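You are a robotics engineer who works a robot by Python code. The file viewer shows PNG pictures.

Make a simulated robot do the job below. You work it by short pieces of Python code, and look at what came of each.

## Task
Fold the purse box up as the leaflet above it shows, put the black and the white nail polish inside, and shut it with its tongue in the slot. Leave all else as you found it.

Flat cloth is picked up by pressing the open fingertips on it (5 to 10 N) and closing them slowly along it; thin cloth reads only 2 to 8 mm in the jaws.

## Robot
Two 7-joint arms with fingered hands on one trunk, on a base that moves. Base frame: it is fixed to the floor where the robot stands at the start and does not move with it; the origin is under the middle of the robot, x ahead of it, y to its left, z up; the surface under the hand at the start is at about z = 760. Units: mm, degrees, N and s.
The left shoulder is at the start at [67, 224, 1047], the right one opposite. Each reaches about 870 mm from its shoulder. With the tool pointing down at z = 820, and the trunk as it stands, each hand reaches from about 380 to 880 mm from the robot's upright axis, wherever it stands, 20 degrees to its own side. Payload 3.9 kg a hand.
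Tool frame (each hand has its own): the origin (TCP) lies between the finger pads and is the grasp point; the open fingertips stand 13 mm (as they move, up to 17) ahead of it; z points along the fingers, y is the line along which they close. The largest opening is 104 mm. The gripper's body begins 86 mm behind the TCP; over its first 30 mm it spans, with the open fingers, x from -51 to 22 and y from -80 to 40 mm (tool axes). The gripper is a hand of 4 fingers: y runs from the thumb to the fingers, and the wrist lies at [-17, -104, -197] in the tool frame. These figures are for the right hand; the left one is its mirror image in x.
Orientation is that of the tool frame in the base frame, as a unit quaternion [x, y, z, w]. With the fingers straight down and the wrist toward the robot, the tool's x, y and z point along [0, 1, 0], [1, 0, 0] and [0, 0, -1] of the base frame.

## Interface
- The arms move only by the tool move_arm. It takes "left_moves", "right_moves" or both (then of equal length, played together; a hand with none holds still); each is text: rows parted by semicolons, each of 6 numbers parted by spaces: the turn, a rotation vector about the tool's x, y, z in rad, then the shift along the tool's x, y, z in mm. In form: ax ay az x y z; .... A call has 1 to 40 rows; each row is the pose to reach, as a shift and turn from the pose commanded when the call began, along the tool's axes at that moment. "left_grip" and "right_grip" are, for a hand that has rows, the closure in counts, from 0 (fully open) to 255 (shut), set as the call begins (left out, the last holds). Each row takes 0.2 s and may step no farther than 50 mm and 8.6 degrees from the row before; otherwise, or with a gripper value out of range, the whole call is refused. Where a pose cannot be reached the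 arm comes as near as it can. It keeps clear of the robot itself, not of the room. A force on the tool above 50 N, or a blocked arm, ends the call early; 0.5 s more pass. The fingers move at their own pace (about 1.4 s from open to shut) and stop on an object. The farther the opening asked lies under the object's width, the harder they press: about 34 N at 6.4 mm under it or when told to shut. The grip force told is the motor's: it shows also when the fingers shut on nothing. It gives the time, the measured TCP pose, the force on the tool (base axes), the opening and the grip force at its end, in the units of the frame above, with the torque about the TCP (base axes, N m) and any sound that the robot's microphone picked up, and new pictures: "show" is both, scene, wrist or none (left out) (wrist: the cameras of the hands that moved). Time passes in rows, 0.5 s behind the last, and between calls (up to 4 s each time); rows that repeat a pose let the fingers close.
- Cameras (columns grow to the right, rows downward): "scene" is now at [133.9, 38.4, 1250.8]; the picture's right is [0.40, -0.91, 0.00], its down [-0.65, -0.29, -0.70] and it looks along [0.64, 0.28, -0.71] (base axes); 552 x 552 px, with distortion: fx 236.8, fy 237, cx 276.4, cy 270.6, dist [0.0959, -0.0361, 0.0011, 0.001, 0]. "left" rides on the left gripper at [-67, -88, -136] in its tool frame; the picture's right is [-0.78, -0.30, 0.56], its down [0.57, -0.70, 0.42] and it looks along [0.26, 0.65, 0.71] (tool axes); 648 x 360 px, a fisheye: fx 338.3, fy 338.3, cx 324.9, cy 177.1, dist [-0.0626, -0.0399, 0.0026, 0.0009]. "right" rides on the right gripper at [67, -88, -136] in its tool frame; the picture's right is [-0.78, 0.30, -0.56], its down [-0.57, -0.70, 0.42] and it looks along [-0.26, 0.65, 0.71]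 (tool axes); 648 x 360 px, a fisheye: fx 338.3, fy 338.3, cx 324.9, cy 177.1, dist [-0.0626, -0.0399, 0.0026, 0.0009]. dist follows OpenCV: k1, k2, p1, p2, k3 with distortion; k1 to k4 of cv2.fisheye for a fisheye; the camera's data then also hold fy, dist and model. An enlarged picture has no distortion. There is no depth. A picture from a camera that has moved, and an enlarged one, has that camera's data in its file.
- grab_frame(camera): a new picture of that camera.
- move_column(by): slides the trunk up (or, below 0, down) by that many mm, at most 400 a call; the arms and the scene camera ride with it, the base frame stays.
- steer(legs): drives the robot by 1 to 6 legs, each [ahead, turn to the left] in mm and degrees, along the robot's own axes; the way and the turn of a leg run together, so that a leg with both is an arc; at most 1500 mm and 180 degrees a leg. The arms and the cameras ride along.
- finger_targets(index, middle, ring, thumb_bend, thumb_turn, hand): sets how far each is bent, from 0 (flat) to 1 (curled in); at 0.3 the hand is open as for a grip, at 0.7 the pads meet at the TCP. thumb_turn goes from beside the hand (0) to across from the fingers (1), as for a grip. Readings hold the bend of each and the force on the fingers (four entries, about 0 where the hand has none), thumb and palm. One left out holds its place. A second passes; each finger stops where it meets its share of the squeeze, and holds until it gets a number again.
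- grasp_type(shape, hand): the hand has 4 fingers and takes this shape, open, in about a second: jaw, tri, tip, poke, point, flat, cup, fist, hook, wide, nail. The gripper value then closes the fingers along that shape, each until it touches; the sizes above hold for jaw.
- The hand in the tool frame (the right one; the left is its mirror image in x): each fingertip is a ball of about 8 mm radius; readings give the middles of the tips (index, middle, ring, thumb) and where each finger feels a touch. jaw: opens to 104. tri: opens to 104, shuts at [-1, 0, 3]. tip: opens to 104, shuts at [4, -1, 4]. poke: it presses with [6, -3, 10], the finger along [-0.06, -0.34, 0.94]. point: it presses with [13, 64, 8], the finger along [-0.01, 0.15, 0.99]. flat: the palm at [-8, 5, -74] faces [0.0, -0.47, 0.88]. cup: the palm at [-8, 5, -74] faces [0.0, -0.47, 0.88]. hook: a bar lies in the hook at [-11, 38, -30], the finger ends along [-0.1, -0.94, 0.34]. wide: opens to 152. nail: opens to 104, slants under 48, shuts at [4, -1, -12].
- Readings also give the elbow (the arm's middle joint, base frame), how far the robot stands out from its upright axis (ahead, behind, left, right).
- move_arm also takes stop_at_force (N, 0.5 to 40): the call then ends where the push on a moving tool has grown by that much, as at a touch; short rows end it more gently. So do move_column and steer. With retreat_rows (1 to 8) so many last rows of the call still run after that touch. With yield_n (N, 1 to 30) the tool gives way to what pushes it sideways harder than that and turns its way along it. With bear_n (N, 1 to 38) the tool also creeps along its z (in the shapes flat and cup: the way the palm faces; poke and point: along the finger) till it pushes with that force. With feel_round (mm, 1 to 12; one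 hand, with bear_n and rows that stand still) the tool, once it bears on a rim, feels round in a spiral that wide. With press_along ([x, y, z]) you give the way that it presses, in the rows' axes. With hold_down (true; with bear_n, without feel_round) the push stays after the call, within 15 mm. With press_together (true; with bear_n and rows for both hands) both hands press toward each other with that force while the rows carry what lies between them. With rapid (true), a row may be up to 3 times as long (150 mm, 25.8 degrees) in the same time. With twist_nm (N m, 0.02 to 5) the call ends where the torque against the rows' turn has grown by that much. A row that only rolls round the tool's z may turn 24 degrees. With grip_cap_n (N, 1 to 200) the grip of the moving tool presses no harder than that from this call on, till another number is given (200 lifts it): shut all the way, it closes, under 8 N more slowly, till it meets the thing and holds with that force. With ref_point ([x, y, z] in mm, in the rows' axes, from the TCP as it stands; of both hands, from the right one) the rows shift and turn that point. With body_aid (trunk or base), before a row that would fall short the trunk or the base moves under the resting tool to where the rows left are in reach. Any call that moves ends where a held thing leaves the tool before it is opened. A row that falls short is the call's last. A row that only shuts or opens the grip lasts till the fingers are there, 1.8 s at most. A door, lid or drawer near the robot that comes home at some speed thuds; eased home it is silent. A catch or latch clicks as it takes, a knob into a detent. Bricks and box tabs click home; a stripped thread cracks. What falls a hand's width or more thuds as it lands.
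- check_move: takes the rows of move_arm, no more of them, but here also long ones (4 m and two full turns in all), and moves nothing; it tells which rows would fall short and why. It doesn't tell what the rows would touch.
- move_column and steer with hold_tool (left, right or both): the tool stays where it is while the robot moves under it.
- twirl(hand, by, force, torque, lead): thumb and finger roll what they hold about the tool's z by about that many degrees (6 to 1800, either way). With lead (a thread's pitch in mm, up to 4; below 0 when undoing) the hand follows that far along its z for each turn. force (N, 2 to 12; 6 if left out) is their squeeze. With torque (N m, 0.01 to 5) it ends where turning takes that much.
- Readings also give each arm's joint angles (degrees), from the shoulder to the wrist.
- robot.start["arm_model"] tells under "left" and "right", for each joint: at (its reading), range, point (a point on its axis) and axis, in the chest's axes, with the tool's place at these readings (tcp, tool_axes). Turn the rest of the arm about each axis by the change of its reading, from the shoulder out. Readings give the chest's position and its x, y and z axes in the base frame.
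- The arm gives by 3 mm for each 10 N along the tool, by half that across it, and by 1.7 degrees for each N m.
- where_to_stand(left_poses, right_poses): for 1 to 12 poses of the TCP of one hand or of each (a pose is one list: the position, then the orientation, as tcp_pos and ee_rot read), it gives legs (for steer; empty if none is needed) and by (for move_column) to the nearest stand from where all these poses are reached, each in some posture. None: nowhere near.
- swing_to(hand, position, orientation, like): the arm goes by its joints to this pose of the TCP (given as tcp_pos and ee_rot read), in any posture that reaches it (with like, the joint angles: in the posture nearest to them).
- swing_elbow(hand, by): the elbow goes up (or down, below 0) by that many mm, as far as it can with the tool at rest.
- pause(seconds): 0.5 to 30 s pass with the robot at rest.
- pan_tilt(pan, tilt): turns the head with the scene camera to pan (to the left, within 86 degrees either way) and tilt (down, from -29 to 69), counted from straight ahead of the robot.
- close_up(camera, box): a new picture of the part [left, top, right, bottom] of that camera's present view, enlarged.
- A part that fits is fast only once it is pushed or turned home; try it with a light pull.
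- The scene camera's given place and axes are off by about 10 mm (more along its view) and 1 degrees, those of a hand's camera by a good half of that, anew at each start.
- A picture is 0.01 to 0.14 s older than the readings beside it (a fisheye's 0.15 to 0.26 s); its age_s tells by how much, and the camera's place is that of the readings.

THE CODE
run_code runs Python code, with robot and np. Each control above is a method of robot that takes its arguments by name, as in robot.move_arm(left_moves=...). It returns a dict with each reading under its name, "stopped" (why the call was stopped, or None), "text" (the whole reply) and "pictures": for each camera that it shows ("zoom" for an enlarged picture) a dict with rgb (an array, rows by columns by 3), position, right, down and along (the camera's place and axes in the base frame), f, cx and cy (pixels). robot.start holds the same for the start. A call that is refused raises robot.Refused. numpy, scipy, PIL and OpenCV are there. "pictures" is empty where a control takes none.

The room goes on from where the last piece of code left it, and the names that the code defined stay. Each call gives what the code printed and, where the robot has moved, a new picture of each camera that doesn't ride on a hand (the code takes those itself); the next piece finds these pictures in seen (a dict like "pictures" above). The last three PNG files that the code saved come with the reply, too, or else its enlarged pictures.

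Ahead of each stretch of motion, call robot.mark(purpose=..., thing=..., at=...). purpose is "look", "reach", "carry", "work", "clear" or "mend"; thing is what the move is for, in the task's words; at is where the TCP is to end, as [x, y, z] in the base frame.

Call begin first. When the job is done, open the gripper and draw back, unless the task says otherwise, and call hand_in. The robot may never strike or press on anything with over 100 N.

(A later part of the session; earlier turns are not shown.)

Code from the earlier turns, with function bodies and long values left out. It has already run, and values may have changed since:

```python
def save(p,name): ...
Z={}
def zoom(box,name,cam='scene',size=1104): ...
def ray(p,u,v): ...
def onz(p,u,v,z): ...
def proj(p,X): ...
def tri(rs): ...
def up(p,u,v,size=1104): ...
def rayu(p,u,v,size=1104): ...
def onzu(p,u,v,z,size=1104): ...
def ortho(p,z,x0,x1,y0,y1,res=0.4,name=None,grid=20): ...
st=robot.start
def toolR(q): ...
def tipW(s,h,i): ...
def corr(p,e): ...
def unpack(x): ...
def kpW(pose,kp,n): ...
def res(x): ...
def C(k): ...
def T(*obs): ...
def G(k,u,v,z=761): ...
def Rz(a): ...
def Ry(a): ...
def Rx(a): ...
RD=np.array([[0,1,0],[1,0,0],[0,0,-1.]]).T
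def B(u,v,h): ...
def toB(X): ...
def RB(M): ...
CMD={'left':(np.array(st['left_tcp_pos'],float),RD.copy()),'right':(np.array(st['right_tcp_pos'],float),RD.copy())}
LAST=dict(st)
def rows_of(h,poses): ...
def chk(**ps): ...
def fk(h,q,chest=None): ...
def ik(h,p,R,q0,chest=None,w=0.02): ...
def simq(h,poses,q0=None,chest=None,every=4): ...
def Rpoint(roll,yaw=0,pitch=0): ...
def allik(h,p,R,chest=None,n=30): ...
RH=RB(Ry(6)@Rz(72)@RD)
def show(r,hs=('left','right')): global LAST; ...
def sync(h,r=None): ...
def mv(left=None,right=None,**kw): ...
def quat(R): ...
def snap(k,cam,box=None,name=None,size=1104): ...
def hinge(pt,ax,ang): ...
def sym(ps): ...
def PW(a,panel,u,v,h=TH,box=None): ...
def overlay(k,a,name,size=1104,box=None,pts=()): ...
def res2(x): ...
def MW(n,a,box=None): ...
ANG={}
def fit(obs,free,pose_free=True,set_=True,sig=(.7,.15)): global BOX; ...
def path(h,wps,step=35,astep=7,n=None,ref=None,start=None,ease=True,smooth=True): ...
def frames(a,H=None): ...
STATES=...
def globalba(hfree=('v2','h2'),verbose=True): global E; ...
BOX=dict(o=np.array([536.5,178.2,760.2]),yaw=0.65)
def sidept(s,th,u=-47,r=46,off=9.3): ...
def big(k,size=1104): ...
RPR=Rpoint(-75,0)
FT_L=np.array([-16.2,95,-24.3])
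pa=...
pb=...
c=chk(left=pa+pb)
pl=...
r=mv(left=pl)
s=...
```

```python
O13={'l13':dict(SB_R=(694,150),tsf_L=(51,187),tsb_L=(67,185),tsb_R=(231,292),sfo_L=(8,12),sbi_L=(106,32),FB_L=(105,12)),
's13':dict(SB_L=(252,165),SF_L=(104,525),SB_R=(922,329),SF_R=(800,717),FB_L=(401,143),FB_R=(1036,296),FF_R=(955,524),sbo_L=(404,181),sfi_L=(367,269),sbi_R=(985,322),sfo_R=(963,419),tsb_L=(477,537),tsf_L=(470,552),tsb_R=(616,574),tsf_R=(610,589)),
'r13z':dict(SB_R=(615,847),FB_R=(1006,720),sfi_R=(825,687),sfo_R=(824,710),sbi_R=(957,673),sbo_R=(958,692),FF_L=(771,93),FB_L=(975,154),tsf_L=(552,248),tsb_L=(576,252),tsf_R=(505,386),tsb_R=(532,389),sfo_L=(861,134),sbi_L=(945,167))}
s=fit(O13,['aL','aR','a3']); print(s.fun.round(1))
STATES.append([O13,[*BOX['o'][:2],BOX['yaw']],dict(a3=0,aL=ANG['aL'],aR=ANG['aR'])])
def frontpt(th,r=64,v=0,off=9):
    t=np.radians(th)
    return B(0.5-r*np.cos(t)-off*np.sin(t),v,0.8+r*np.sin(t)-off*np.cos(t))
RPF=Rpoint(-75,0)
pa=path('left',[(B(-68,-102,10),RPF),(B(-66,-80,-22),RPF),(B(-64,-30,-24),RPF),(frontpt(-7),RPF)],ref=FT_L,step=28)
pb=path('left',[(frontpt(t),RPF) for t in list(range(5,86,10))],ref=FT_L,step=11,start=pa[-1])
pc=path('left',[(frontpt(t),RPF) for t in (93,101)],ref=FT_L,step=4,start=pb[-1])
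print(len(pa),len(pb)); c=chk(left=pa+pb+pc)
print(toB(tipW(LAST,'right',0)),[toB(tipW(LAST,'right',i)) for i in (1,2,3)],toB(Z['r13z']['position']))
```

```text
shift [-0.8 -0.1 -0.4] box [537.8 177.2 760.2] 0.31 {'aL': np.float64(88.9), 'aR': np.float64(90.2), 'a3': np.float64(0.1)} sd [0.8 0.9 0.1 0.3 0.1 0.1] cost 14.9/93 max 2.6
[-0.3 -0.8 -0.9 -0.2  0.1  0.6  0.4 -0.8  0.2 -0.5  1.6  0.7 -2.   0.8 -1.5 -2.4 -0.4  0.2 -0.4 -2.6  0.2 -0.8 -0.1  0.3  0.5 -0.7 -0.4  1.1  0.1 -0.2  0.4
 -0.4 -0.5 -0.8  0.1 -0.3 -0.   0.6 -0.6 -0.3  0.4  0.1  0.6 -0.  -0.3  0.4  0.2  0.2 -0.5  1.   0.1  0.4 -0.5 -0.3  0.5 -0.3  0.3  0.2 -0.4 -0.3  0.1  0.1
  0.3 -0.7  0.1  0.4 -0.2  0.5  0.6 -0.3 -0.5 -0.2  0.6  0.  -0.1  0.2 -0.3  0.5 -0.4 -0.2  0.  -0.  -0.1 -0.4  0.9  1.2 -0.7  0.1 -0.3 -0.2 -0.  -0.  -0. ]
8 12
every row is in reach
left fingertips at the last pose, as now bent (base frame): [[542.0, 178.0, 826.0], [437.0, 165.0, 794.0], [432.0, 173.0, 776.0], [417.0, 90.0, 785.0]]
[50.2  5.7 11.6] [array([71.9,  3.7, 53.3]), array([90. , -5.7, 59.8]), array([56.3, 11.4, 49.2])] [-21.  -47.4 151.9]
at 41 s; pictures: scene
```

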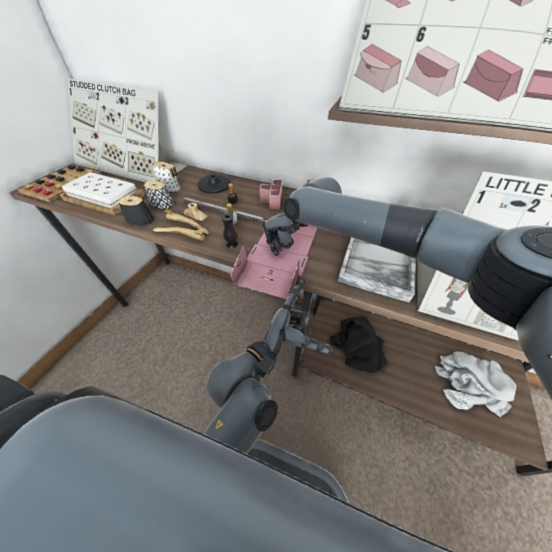

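```python
robot.mark(purpose='reach',thing='purse box (front panel 3)',at=pa[-1][0].tolist())
r=mv(left=pa)
robot.mark(purpose='work',thing='purse box (fold front panel 3 up)',at=pb[-1][0].tolist())
r=mv(left=pb); print(toB(tipW(r,'left',0)),toB(frontpt(85)),r['left_fingertips'][0])
snap('r14','right',[160,40,460,340],'z0.png');snap('s14','scene',[222,212,314,304],'z1.png');_=snap('l14','left',None,'l.png',1296)
```

```text
t 42.8 stopped: None
left tcp [404.8 118.6 711.2] off cmd [ 1.1  1.7 -0.3] 0.3 deg F [-0.7, -0.6, 0.2] M [0.0, 0.01, 0.0] w 143.4 ff [0.1, 0.1, 0.0, 0.0, 0.0, 0.0] q [-39  27 -26 127  24   4  59]
  > right_touch: [[0.8, -9.5, 7.3], -, -, -]
  > left joints allow a turn about the tool's z of: [310.0, -60.0]
t 45.7 stopped: None
left tcp [451.2 118.6 791.6] off cmd [-0.4  1.4  0.4] 0.1 deg F [-1.0, -0.4, 0.1] M [-0.02, 0.0, 0.04] w 135.7 ff [0.9, 0.1, 0.1, 0.0, 0.1, 0.0] q [-33  20 -22 136  21 -14  62]
  > left_touch: [[-20.7, 97.3, -13.9], -, -, -]
  > right_touch: [[0.5, -8.6, 7.0], -, -, -]
  > left joints allow a turn about the tool's z of: [320.0, -70.0]
[-16.2  -7.5  62.4] [-14.    0.   63.8] [-16.8, 89.2, -17.0]
at 46 s; pictures: scene, z0.png, z1.png, l.png
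```

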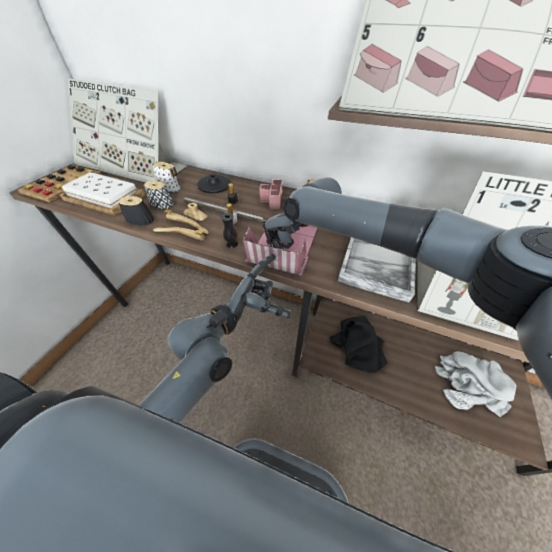

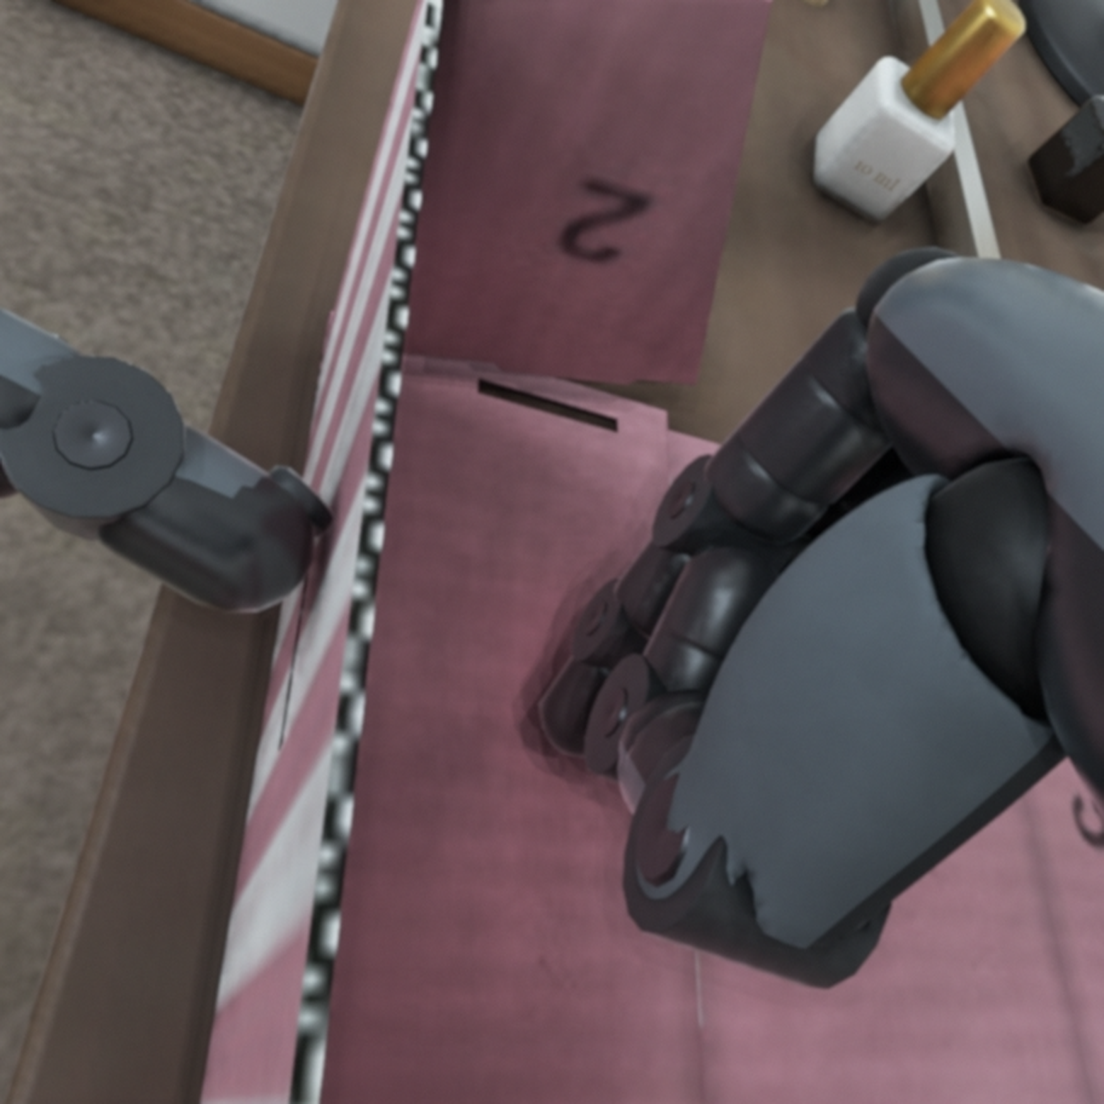

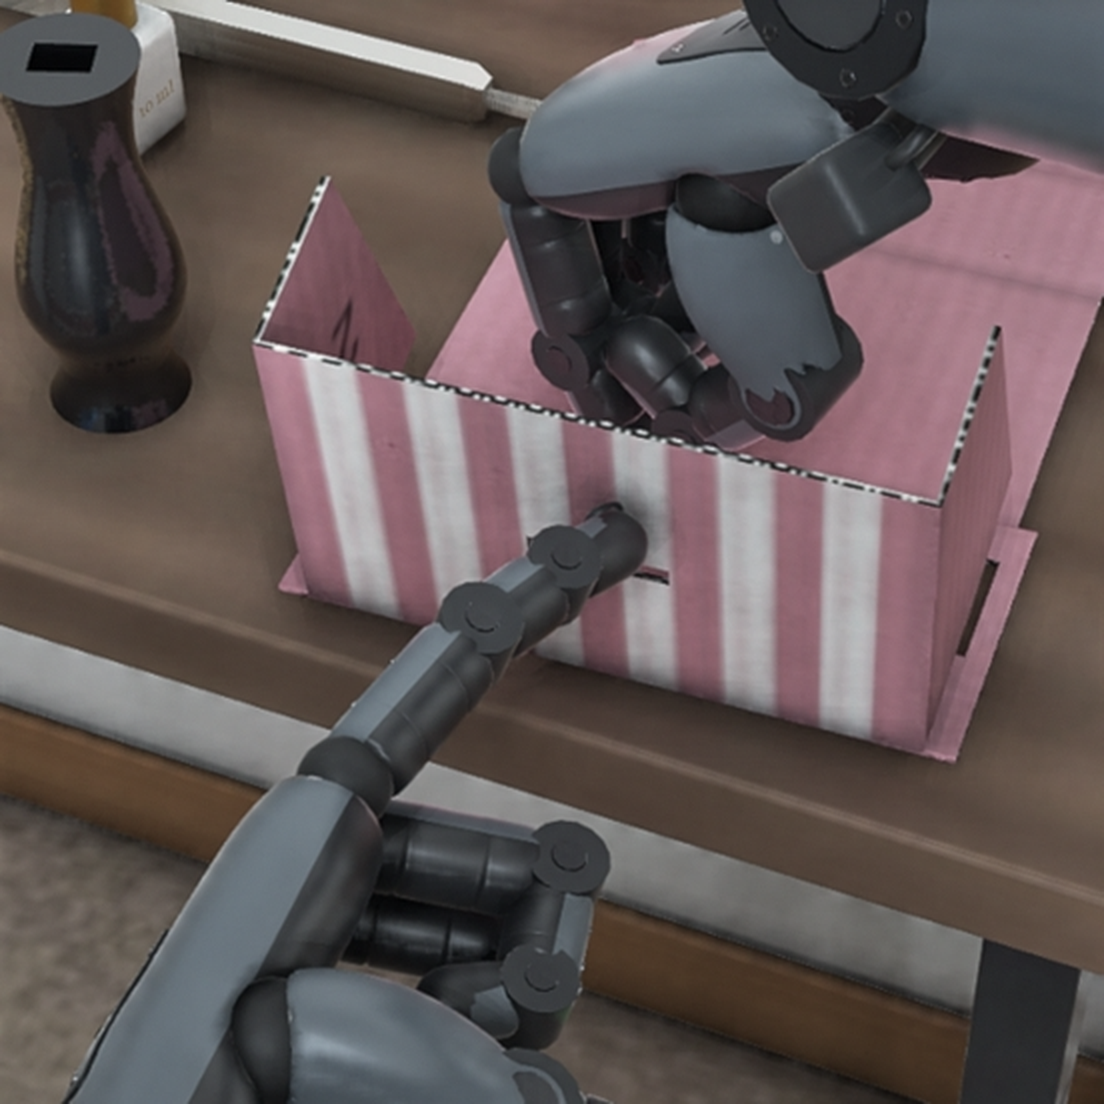

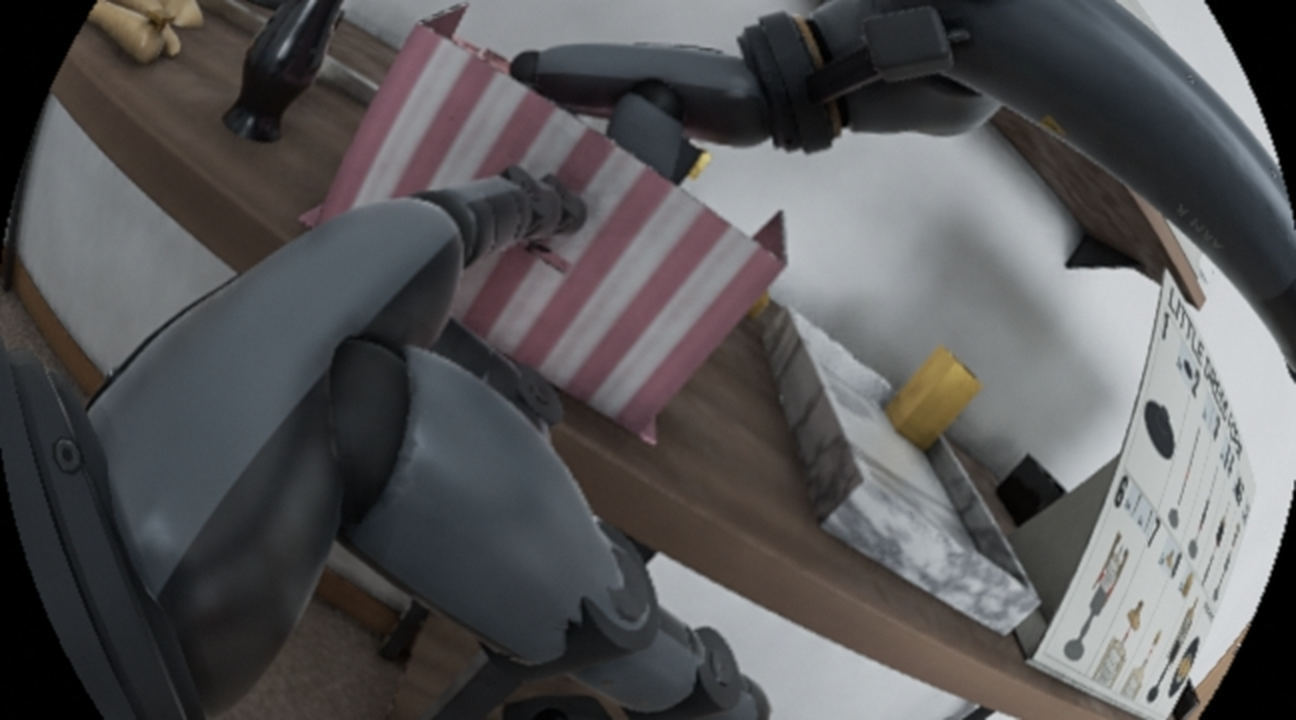

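```python
ANG.update(a3=84)
s=fit({'s14':dict(SF_L=(331,177),SF_R=(993,325),FF_L=(278,587),FF_R=(957,758),FB_R=(1037,532),sbo_R=(999,563),sfo_R=(966,655),H2f_L_o=(255,344),H2f_R_o=(942,505)),
'r14':dict(SB_L=(696,384),FB_L=(668,410),sfo_L=(479,377),sfi_L=(478,393),sbo_L=(618,419),sbi_L=(617,433),SF_L=(771,-3))},['a3','aL','aR'],set_=True); print(s.fun.round(1))
pc=path('left',[(frontpt(t,off=9),RPF) for t in (93,103)],ref=FT_L,step=4)
robot.mark(purpose='work',thing='purse box (press the side tabs into their slots)',at=pc[-1][0].tolist())
r=mv(left=pc,stop_at_force=3.5); print(toB(tipW(r,'left',0)),toB(frontpt(103)),r['left_fingertips'][0]); show(r,('right',))
snap('r15','right',[160,40,460,340],'z0.png');_=snap('s15','scene',[222,212,314,304],'z1.png')
```

```text
shift [-0.5 -1.3  0.3] box [537.2 176.  760.2] 0.65 {'a3': np.float64(85.4), 'aL': np.float64(88.0), 'aR': np.float64(91.1)} sd [1.3 1.1 0.2 0.3 0.4 0.6] cost 18.4/47 max 5.2
[ 0.3  1.6 -0.1  0.3 -0.6 -0.1  0.1  1.   0.2 -0.4  0.3 -1.1 -0.3  0.5  4.2 -0.2 -1.6 -1.4  0.2  0.1  0.5 -0.7  0.9 -0.1 -5.2 -0.1  0.4  0.5  0.3  0.9 -0.2
 -0.2  1.  -0.3  1.9 -0.6 -1.5  0.1 -1.3  0.5  2.3 -0.5  0.5 -1.2 -0.  -0.   0. ]
t 47.7 stopped: stopped in row 7 (left hand): the force on the tool changed by as much as was asked; the commanded pose now lies on the row's line, as far along as the tool got
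left tcp [469.9 117.7 792.9] off cmd [-1.3  1.7  0.3] 0.4 deg F [-3.9, 1.2, 0.8] M [0.06, -0.14, 0.26] w 151.6 ff [3.2, 0.0, 0.0, 0.1, 0.1, 0.1] q [-30  19 -21 134  21 -16  63]
  > left_touch: [[-14.0, 111.5, -35.1], -, -, -]
  > right_touch: [[1.2, -9.3, 7.3], -, -, -]
  > left joints allow a turn about the tool's z of: [360.0, -60.0]
  > heard: click, click
  > stopped in row 7 (left hand): the force on the tool changed by as much as was asked; the commanded pose now lies on the row's line, as far along as the tool got
[ 6.6 12.5 69.6] [ 6.1 -0.  65.2] [-16.7, 102.1, -33.5]
t 47.7 stopped: stopped in row 7 (left hand): the force on the tool changed by as much as was asked; the commanded pose now lies on the row's line, as far along as the tool got
right tcp [598.2 190.2 769.5] off cmd [1.  0.3 0.8] 0.2 deg F [0.9, -0.1, 7.3] M [-0.04, 0.0, 0.02] w 0.0 ff [8.2, 0.1, 0.0, 0.0, 0.1, 0.0] q [ 87  15 -84  65 100 -44  -5]
  > left_touch: [[-14.0, 111.5, -35.1], -, -, -]
  > right_touch: [[1.2, -9.3, 7.3], -, -, -]
  > left joints allow a turn about the tool's z of: [360.0, -60.0]
  > heard: click, click
  > stopped in row 7 (left hand): the force on the tool changed by as much as was asked; the commanded pose now lies on the row's line, as far along as the tool got
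at 48 s; pictures: scene, z0.png, z1.png
```

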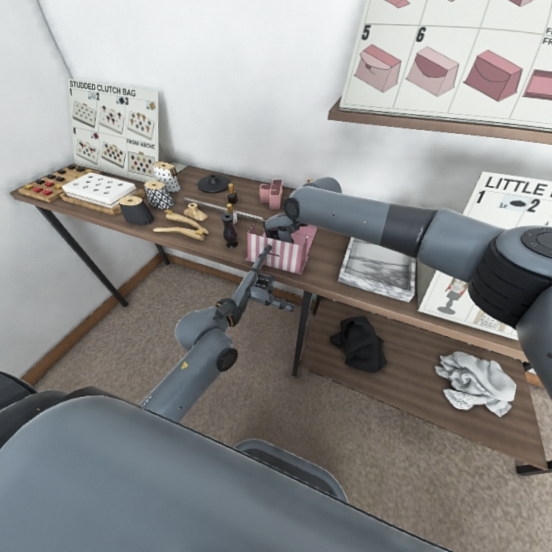

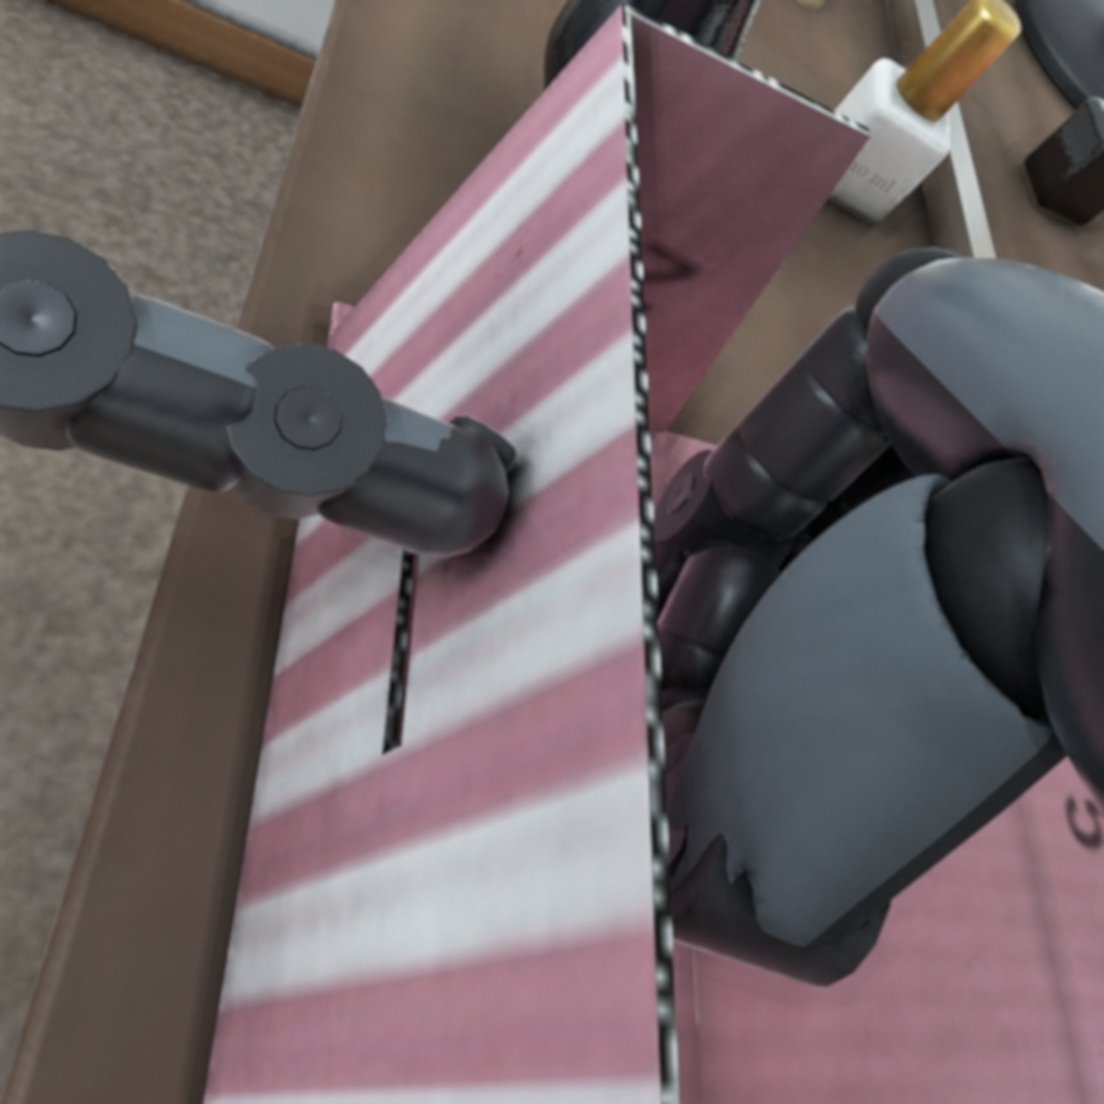

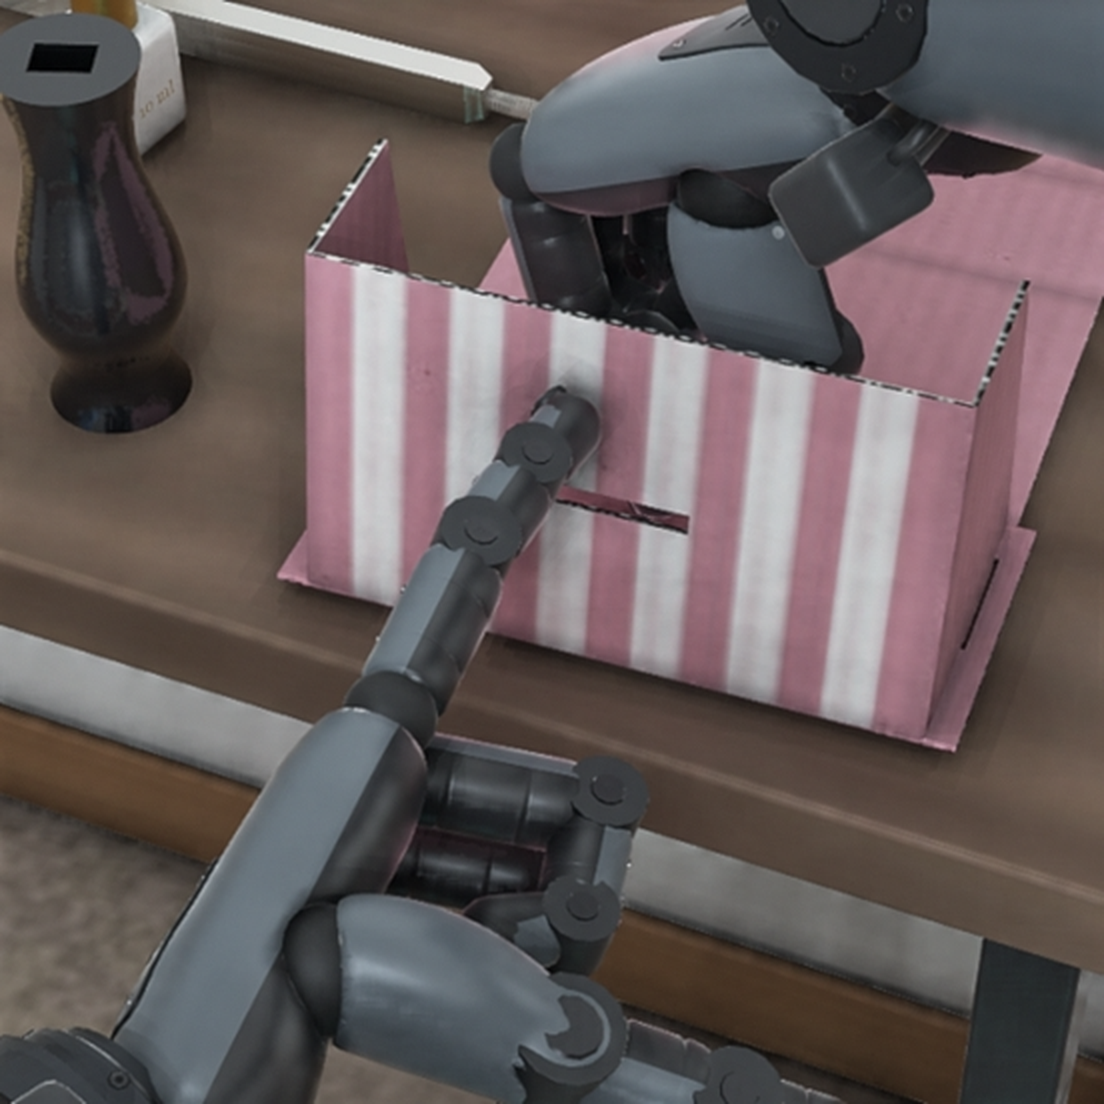

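```python
def ontool(k,u,v,tp,tR,x):
    o,d=rayu(C(k),u,v); o=tR.T@(o-tp); d=tR.T@d; return o+d*(x-o[0])/d[0]
tp=np.array([597.0,189.1,769.3]);tR=RH
for n,(u,v),x in [('idx DIP',(453,485),17),('idx PIP',(441,396),19),('idx MCP',(444,220),12),('mid PIP',(380,390),-1),('th IP',(540,467),20),('th MP',(657,423),20),('th base',(668,232),10),('tip',(466,530),6)]:
    print('poke',n,ontool('l8',u,v,tp,tR,x))
tp=np.array(st['left_tcp_pos']);tR=toolR(st['left_ee_rot'])
for n,(u,v),x in [('idx DIP',(862,608),-22),('idx PIP',(797,533),-23),('idx MCP',(655,345),-17),('th IP',(447,862),-11),('th MP',(433,690),-12),('th base',(365,385),-12),('tip',(432,962),0)]:
    print('0.3',n,ontool('s_lh',u,v,tp,tR,x))
for n,(u,v),x in [('mid DIP',(687,683),1),('mid PIP',(712,543),0),('mid tip',(605,722),11),('idx DIP',(898,558),-23),('idx PIP',(820,495),-24)]:
    print('0.74/0.16',n,ontool('s4',u,v,tp,tR,x))
def Rhand(rho,phi=15,psi=0):
    M=np.array([[0,0,1],[1,0,0],[0,1,0.]]).T   # x up, y away, z left
    return RB(Rz(-psi)@Rx(-phi)@Ry(rho)@M)
print(Rhand(50).T)
IR=np.array([12,59,3.])
pr=path('right',[(B(52,0,110),RH),(B(120,-90,125),Rhand(25,45,10)),(B(165,-120,60),Rhand(50,18,5)),(B(165,-55,50),Rhand(50,15,0)),(B(128,-55,68),Rhand(30,15,0)),(B(78,-55,75),Rhand(10,15,0))],ref=IR,step=45,astep=8)
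print(len(pr)); _=simq('right',pr,every=3); _=chk(right=pr)
for tilt,yaw in((0,20),(10,20),(15,20),(20,20)):
    R=Rz(yaw)@Ry(-tilt)@RD; q,e=ik('left',np.array([797,427,822.]),R,np.array([70,20,40,50,-60,-50,0.])); print(tilt,yaw,q.round(0),round(e,1))
```

```text
poke idx DIP [ 17.    2.5 -14.9]
poke idx PIP [ 19.   15.1 -37.2]
poke idx MCP [ 12.   32.9 -81.8]
poke mid PIP [ -1.   34.3 -31.2]
poke th IP [ 20.  -18.3 -28.9]
poke th MP [ 20.  -42.8 -51.3]
poke th base [ 10.  -25.4 -98.8]
poke tip [ 6.  -6.  -2.4]
0.3 idx DIP [-22.   51.9 -16.5]
0.3 idx PIP [-23.   41.4 -39. ]
0.3 idx MCP [-17.   30.8 -80.9]
0.3 th IP [-11.  -54.  -20.9]
0.3 th MP [-12.  -40.8 -49. ]
0.3 th base [-12.  -25.6 -97.7]
0.3 tip [ -0.  -59.4   0.8]
0.74/0.16 mid DIP [  1.   21.8 -12.2]
0.74/0.16 mid PIP [  0.   40.7 -33.7]
0.74/0.16 mid tip [11.   7.3 -9.5]
0.74/0.16 idx DIP [-23.   65.2 -21.9]
0.74/0.16 idx PIP [-24.   49.6 -44.1]
[[ 0.8  0.2  0.6]
 [ 0.6 -0.2 -0.7]
 [-0.   1.  -0.3]]
34
0 [ 88.  19. -84.  70. 100. -44.  -3.] err 0.0 elbow [ 380. -201. 1056.] wrist [591.  73. 985.]
3 [ 93.  36. -81.  88. 104. -49.   1.] err 0.0 elbow [ 372. -275. 1106.] wrist [ 577.   11. 1071.]
6 [ 93.  46. -85. 101.  93. -39.  31.] err 0.0 elbow [ 357. -319. 1117.] wrist [ 544.  -26. 1061.]
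9 [ 91.  51. -87. 110.  76. -37.  64.] err 0.0 elbow [ 347. -345. 1112.] wrist [ 516.  -41. 1054.]
12 [ 86.  52. -85. 113.  60. -42.  94.] err 0.0 elbow [ 345. -354. 1093.] wrist [ 494.  -38. 1049.]
15 [ 83.  49. -82. 114.  51. -51. 118.] err 0.0 elbow [ 349. -348. 1076.] wrist [ 481.  -23. 1049.]
18 [ 82.  45. -79. 111.  49. -60. 138.] err 0.0 elbow [ 357. -331. 1065.] wrist [ 480.   -2. 1055.]
21 [ 76.  46. -75. 106.  55. -53. 143.] err 0.0 elbow [ 350. -345. 1041.] wrist [ 522.  -38. 1037.]
24 [ 68.  46. -71.  98.  67. -39. 140.] err 0.0 elbow [ 338. -358. 1006.] wrist [565. -89. 983.]
27 [ 64.  39. -71.  96.  56. -32. 137.] err 0.0 elbow [ 343. -331.  976.] wrist [552. -49. 951.]
30 [ 48.  41. -66. 106.  23. -27. 139.] err 0.0 elbow [ 296. -359.  911.] wrist [484. -64. 914.]
33 [ 38.  39. -62. 108.   7. -23. 135.] err 0.0 elbow [ 262. -365.  874.] wrist [452. -73. 887.]
every row is in reach
right fingertips at the last pose, as now bent (base frame): [[549.0, 116.0, 839.0], [552.0, 69.0, 833.0], [545.0, 57.0, 818.0], [556.0, 80.0, 849.0]]
0 20 [ 76.  24.  29.  14. -15. -55.   9.] 0.3
10 20 [ 69.   8.  56.  40. -35. -52.  -3.] 0.0
15 20 [ 65.   4.  55.  48. -33. -49.  -6.] 0.0
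20 20 [ 62.   2.  53.  54. -30. -46.  -7.] 0.0
at 48 s; pictures: scene
```

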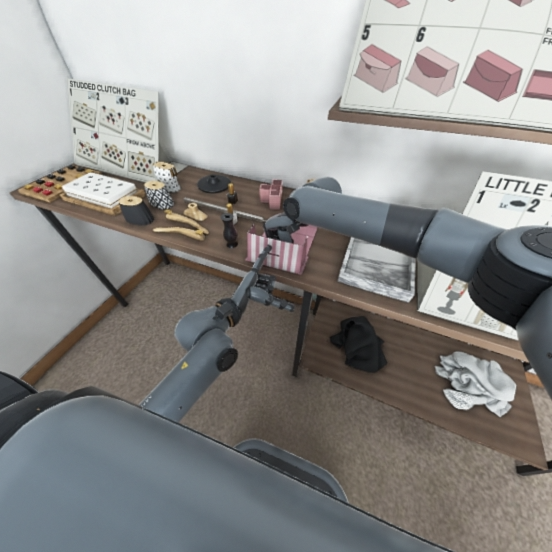

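```python
sync('left');sync('right'); CMD['right']=(CMD['right'][0]-[0,0,2],CMD['right'][1])
ANG.update(a3=99.6,aL=90,aR=90)
RV=RB(RD)
pL0,RL0=CMD['left']
pl=path('left',[(pL0+[-22,4,4],RL0,12),(B(-92,-25,75),Rpoint(-55,0,8)),(B(-62,0,128),Rpoint(-20,0,22)),(B(-15,5,135),RV),(B(12,5,112),RV)],step=26,astep=5)
RU=Rhand(50,18,5)
pR0=CMD['right'][0]
pr=path('right',[(pR0+[4,-2,60],RH),(B(75,-25,122),RB(Ry(10)@Rz(76)@RD)),(B(112,-95,130),Rhand(35,42,8)),(B(165,-125,66)-RU@IR,RU)],step=45,astep=8)
print(len(pl),len(pr))
n=max(len(pl),len(pr))
pl=path('left',[(pL0+[-22,4,4],RL0,12),(B(-92,-25,75),Rpoint(-55,0,8)),(B(-62,0,128),Rpoint(-20,0,22)),(B(-15,5,135),RV),(B(12,5,112),RV)],step=26,astep=5,n=n)
pr=pr+[pr[-1]]*(n-len(pr))
_=chk(left=pl,right=pr)
CAMOFF={'left':np.array([-67,-88,-136.]),'right':np.array([67,-88,-136.])}
def handpts(h,p,R,tips=None):
    m=-1 if h=='left' else 1
    P=[[12*m,31,-81],[-35*m,31,-81],[0,-25,-98],[0,-41,-49],[-17*m,-50,-130],[-17*m,-104,-197],CAMOFF[h].tolist()]+(tips or [[0,0,0]])
    return p+np.array(P)@R.T
for i in range(0,n,2):
    a=handpts('left',*pl[i],tips=[[-14,75,-6],[0,-40,0],[10,20,0]]);b=handpts('right',*pr[i])
    print(i,'Lidx',toB(a[7]).round(0),'Lth',toB(a[8]).round(0),'Rtcp',toB(pr[i][0]).round(0),'gap %.0f'%np.linalg.norm(a[:,None]-b[None],axis=2).min())
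```

```text
22 26
left hand would fall short: row 11, 12, 13, 14, 15, 16, 17, 18 (row 11: joint 4 at its end (1 is at the shoulder); short by 9.0 mm and 5.0 degrees; another posture of the arm reaches the last pose; with body_aid the robot looks for a place from which the rows are in reach)
left fingertips at the last pose, as now bent (base frame): [[652.0, 164.0, 904.0], [543.0, 191.0, 927.0], [540.0, 210.0, 932.0], [490.0, 180.0, 870.0]]
right fingertips at the last pose, as now bent (base frame): [[656.0, 65.0, 871.0], [643.0, 19.0, 870.0], [626.0, 10.0, 863.0], [658.0, 27.0, 878.0]]
0 Lidx [-11. -22.  58.] Lth [-110.  -75.   28.] Rtcp [62. 13. 28.] gap 66
2 Lidx [-27. -18.  62.] Lth [-125.  -71.   32.] Rtcp [ 71. -11. 108.] gap 109
4 Lidx [-26. -12.  74.] Lth [-127.  -60.   43.] Rtcp [ 80. -35. 124.] gap 119
6 Lidx [-25.  -4.  91.] Lth [-128.  -47.   60.] Rtcp [ 86. -48. 126.] gap 124
8 Lidx [-23.   1. 105.] Lth [-128.  -37.   74.] Rtcp [ 91. -58. 127.] gap 130
10 Lidx [-18.   2. 118.] Lth [-126.  -28.   88.] Rtcp [ 95. -65. 128.] gap 132
12 Lidx [-11.   3. 130.] Lth [-121.  -20.  102.] Rtcp [ 99. -71. 129.] gap 132
14 Lidx [ -1.   2. 139.] Lth [-113.  -14.  114.] Rtcp [102. -77. 130.] gap 130
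16 Lidx [  9.   1. 144.] Lth [-105.   -8.  123.] Rtcp [105. -82. 130.] gap 128
18 Lidx [ 21.  -2. 145.] Lth [-93.  -3. 128.] Rtcp [109. -88. 130.] gap 124
20 Lidx [ 39.  -5. 144.] Lth [-76.   2. 132.] Rtcp [113. -96. 130.] gap 118
22 Lidx [ 61.  -9. 141.] Lth [-54.   5. 135.] Rtcp [ 116. -105.  117.] gap 113
24 Lidx [ 85.  -9. 120.] Lth [-30.   5. 114.] Rtcp [ 119. -112.  103.] gap 109
at 48 s; pictures: scene
```

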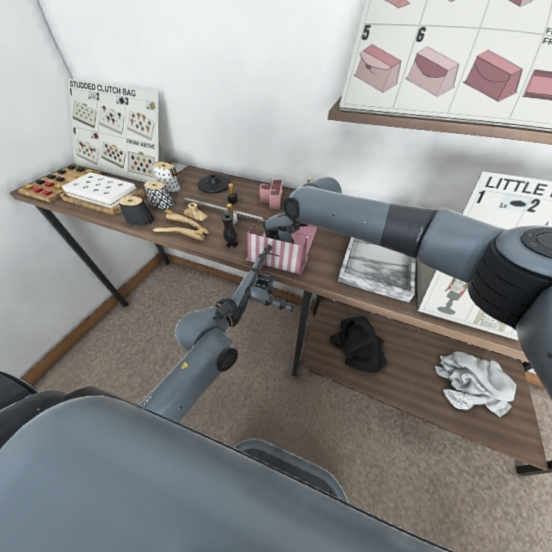

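```python
wl=[(pL0+[-20,4,4],RL0,12),(B(-88,-40,85),Rpoint(-62,0,2)),(B(-45,-15,130),Rpoint(-42,0,7)),(B(0,3,135),Rpoint(-15,0,18)),(B(12,5,112),RV)]
pl=path('left',wl,step=26,astep=5,n=26)
c=chk(left=pl,right=pr)
for i in range(0,26,2):
    a=handpts('left',*pl[i],tips=[[-14,75,-6],[0,-30,0],[-9,28,6],[32,28,3]]);b=handpts('right',*pr[i])
    print(i,'flat',toB(a[7]).round(0),'th',toB(a[8]).round(0),'idx',toB(a[9]).round(0),'ring',toB(a[10]).round(0),'gap %.0f'%np.linalg.norm(a[:,None]-b[None],axis=2).min())
```

```text
left hand would fall short: row 12, 13, 14, 15, 16, 17, 18 (row 12: joint 4 at its end (1 is at the shoulder); short by 7.0 mm and 3.0 degrees; another posture of the arm reaches the last pose; with body_aid the robot looks for a place from which the rows are in reach)
left fingertips at the last pose, as now bent (base frame): [[652.0, 164.0, 904.0], [543.0, 191.0, 927.0], [540.0, 210.0, 932.0], [490.0, 180.0, 870.0]]
right fingertips at the last pose, as now bent (base frame): [[656.0, 65.0, 871.0], [643.0, 19.0, 870.0], [626.0, 10.0, 863.0], [658.0, 27.0, 878.0]]
0 flat [-11. -22.  57.] th [-101.  -70.   29.] idx [-47. -52.  44.] ring [-48. -39.   5.] gap 66
2 flat [-24. -18.  62.] th [-115.  -66.   33.] idx [-60. -48.  48.] ring [-62. -34.  10.] gap 106
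4 flat [-24. -14.  92.] th [-115.  -59.   60.] idx [-60. -42.  75.] ring [-62. -24.  39.] gap 110
6 flat [-22.  -9. 121.] th [-114.  -49.   86.] idx [-59. -35. 102.] ring [-62. -12.  68.] gap 114
8 flat [ -6.  -4. 143.] th [-99. -39. 106.] idx [-44. -27. 122.] ring [-48.   0.  92.] gap 112
10 flat [ 15.   1. 159.] th [-80. -28. 120.] idx [-24. -19. 136.] ring [-28.  12. 109.] gap 108
12 flat [ 31.   2. 162.] th [-66. -20. 124.] idx [ -9. -14. 139.] ring [-13.  20. 116.] gap 105
14 flat [ 46.   3. 162.] th [-53. -13. 127.] idx [  5. -10. 139.] ring [ -0.  27. 120.] gap 102
16 flat [ 60.   2. 160.] th [-41.  -6. 128.] idx [ 17.  -6. 138.] ring [ 12.  32. 124.] gap 101
18 flat [ 70.   1. 157.] th [-32.  -2. 130.] idx [ 27.  -4. 137.] ring [ 22.  36. 128.] gap 101
20 flat [ 78.  -2. 150.] th [-26.   1. 129.] idx [ 33.  -4. 132.] ring [ 30.  37. 127.] gap 102
22 flat [ 84.  -6. 134.] th [-21.   4. 121.] idx [ 38.  -4. 119.] ring [ 36.  37. 119.] gap 105
24 flat [ 87.  -9. 119.] th [-18.   5. 113.] idx [ 40.  -4. 107.] ring [ 40.  37. 110.] gap 109
at 48 s; pictures: scene
```

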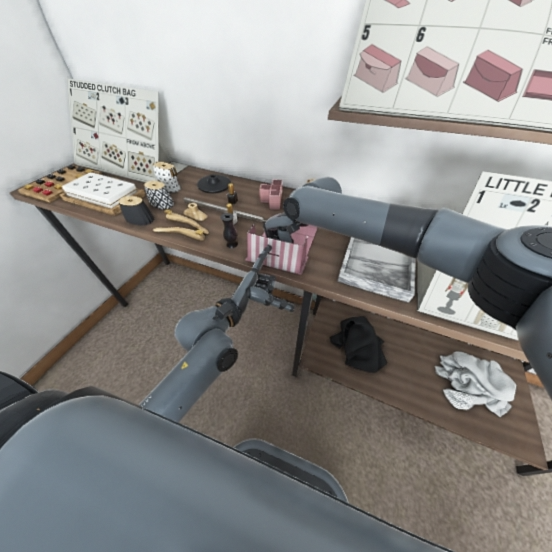

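```python
_=simq('left',pl,every=2)
print(robot.check_move(left_moves=rows_of('left',pl)).keys())
for dv,dh in ((0,-12),(40,0),(60,-10),(-40,-10)):
    wl=[(pL0+[-20,4,4],RL0,12),(B(-85,-45,80),Rpoint(-66,0,0)),(B(-30,-25+dv*.7,128+dh),Rpoint(-48,-dv/5,3)),(B(18,dv*.6,130+dh),Rpoint(-22,-dv/5,14)),(B(12,5,112),RV)]
    p_=path('left',wl,step=26,astep=5,n=26); print(dv,dh); c=chk(left=p_)
```

```text
0 [-30.  23. -22. 133.  12. -12.  74.] err 0.0 elbow [-62. 317. 803.] wrist [279. 242. 808.]
2 [-32.  28. -24. 132.  -4.  -8.  91.] err 0.0 elbow [-70. 337. 817.] wrist [265. 245. 814.]
4 [-27.  46. -23. 134. -37. -15. 134.] err 0.0 elbow [-35. 418. 857.] wrist [265. 249. 862.]
6 [-19.  76. -26. 139. -43. -28. 160.] err 0.2 elbow [ 36. 500. 965.] wrist [268. 252. 908.]
8 [-10.  92. -27. 142. -30. -33. 160.] err 0.2 elbow [  75.  513. 1040.] wrist [285. 255. 949.]
10 [  5. 101. -35. 144. -17. -34. 154.] err 0.3 elbow [  99.  509. 1090.] wrist [309. 256. 982.]
12 [ 14. 100. -38. 144.   1. -35. 136.] err 3.8 elbow [ 109.  509. 1089.] wrist [ 332.  256. 1003.]
14 [ 12.  89. -28. 144.  22. -46. 108.] err 2.6 elbow [ 120.  510. 1039.] wrist [ 353.  250. 1024.]
16 [ 13. -11.  -2. 136.  -2. -96.  19.] err 0.1 elbow [162. 162. 778.] wrist [ 372.  242. 1043.]
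18 [  18.   -9.   -2.  132.   -6. -100.   16.] err 0.0 elbow [185. 168. 785.] wrist [ 391.  231. 1058.]
20 [  23.  -11.   -1.  127.  -10. -104.   10.] err 0.0 elbow [205. 157. 796.] wrist [ 410.  220. 1069.]
22 [  26.  -12.   -0.  122.  -13. -106.    5.] err 0.1 elbow [217. 153. 804.] wrist [ 430.  208. 1071.]
24 [  28.  -12.   -1.  119.  -16. -107.    2.] err 0.1 elbow [222. 150. 808.] wrist [ 444.  197. 1069.]
25 [  28.  -12.   -1.  119.  -16. -107.    1.] err 0.1 elbow [222. 150. 808.] wrist [ 445.  197. 1069.]
dict_keys(['stopped', 'text', 'left hand would fall short', 'left fingertips at the last pose, as now bent (base frame)', 'pictures'])
0 -12
every row is in reach
left fingertips at the last pose, as now bent (base frame): [[652.0, 164.0, 904.0], [543.0, 191.0, 927.0], [540.0, 210.0, 932.0], [490.0, 180.0, 870.0]]
40 0
every row is in reach
left fingertips at the last pose, as now bent (base frame): [[652.0, 164.0, 904.0], [543.0, 191.0, 927.0], [540.0, 210.0, 932.0], [490.0, 180.0, 870.0]]
60 -10
every row is in reach
left fingertips at the last pose, as now bent (base frame): [[652.0, 164.0, 904.0], [543.0, 191.0, 927.0], [540.0, 210.0, 932.0], [490.0, 180.0, 870.0]]
-40 -10
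every row is in reach
left fingertips at the last pose, as now bent (base frame): [[652.0, 164.0, 904.0], [543.0, 191.0, 927.0], [540.0, 210.0, 932.0], [490.0, 180.0, 870.0]]
at 48 s; pictures: scene
```

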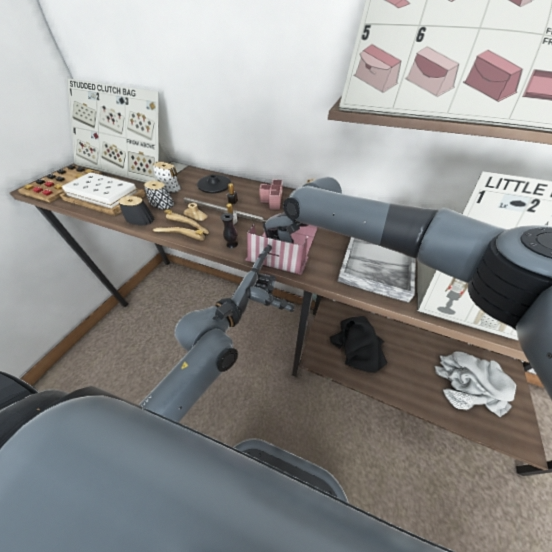

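```python
dv,dh=15,-8
wl=[(pL0+[-20,4,4],RL0,12),(B(-85,-45,80),Rpoint(-66,0,0)),(B(-30,-25+dv*.7,128+dh),Rpoint(-48,-dv/5,3)),(B(16,dv*.6,130+dh),Rpoint(-22,-dv/5,14)),(B(12,5,108),RV)]
pl=path('left',wl,step=26,astep=5,n=26)
c=chk(left=pl,right=pr)
if 'short' not in c['text']:
    robot.mark(purpose='reach',thing='purse box (front wall, to lift the back panel 4 off the table)',at=pl[-1][0].tolist())
    r=mv(left=pl,right=pr,left_grip=165)
    r=robot.grasp_type(shape='jaw',hand='right'); show(r); print(r['left_fingertips'],r['left_shape'],r['right_fingertips'])
    snap('s16','scene',[222,192,334,304],'z1.png');snap('l16','left',None,'l.png',1296);_=snap('r16','right',None,'r.png',1296)
```

```text
every row is in reach
left fingertips at the last pose, as now bent (base frame): [[652.0, 164.0, 900.0], [543.0, 191.0, 923.0], [540.0, 210.0, 928.0], [490.0, 180.0, 866.0]]
right fingertips at the last pose, as now bent (base frame): [[656.0, 65.0, 871.0], [643.0, 19.0, 870.0], [626.0, 10.0, 863.0], [658.0, 27.0, 878.0]]
t 54.0 stopped: None
left tcp [550.3 181.9 866. ] off cmd [ 1.1  0.8 -2.2] 0.3 deg F [0.6, 0.0, 0.2] M [0.0, 0.02, -0.02] w 37.9 ff [0.1, 0.0, 0.0, 0.0, 0.1, 0.0] q [ 41  67 -41 130  46 -83  65]
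right tcp [658.   64.3 859.6] off cmd [ 0.7 -0.8 -3.2] 0.4 deg F [0.3, -0.1, 0.2] M [0.02, -0.02, 0.0] w 0.0 ff [0.1, 0.0, 0.1, 0.0, 0.1, 0.0] q [ 86  51 -94 100  73 -24 149]
  > left joints allow a turn about the tool's z of: [230.0, -100.0]
  > right joints allow a turn about the tool's z of: [90.0, -150.0]
t 54.9 stopped: None
left tcp [550.3 181.9 866. ] off cmd [ 1.1  0.8 -2.2] 0.3 deg F [0.2, -0.1, -0.4] M [0.01, 0.0, -0.06] w 37.9 ff [0.0, 0.1, 0.0, 0.0, 0.0, 0.0] q [ 41  67 -41 130  46 -83  65]
right tcp [658.   64.3 859.5] off cmd [ 0.7 -0.8 -3.3] 0.4 deg F [0.2, 0.1, 0.3] M [-0.01, -0.01, -0.03] w 99.7 ff [0.1, 0.0, 0.1, 0.1, 0.1, 0.1] q [ 86  51 -94 100  73 -24 149]
[[-10.1, 26.7, 3.9], [10.2, 25.6, 3.3], [31.9, 25.4, -0.1], [0.5, -26.9, 3.5]] jaw [[12.4, 55.9, 3.6], [-10.3, 55.8, 5.8], [-34.2, 52.8, 1.2], [0.0, -57.4, 1.6]]
at 55 s; pictures: scene, z1.png, l.png, r.png
```

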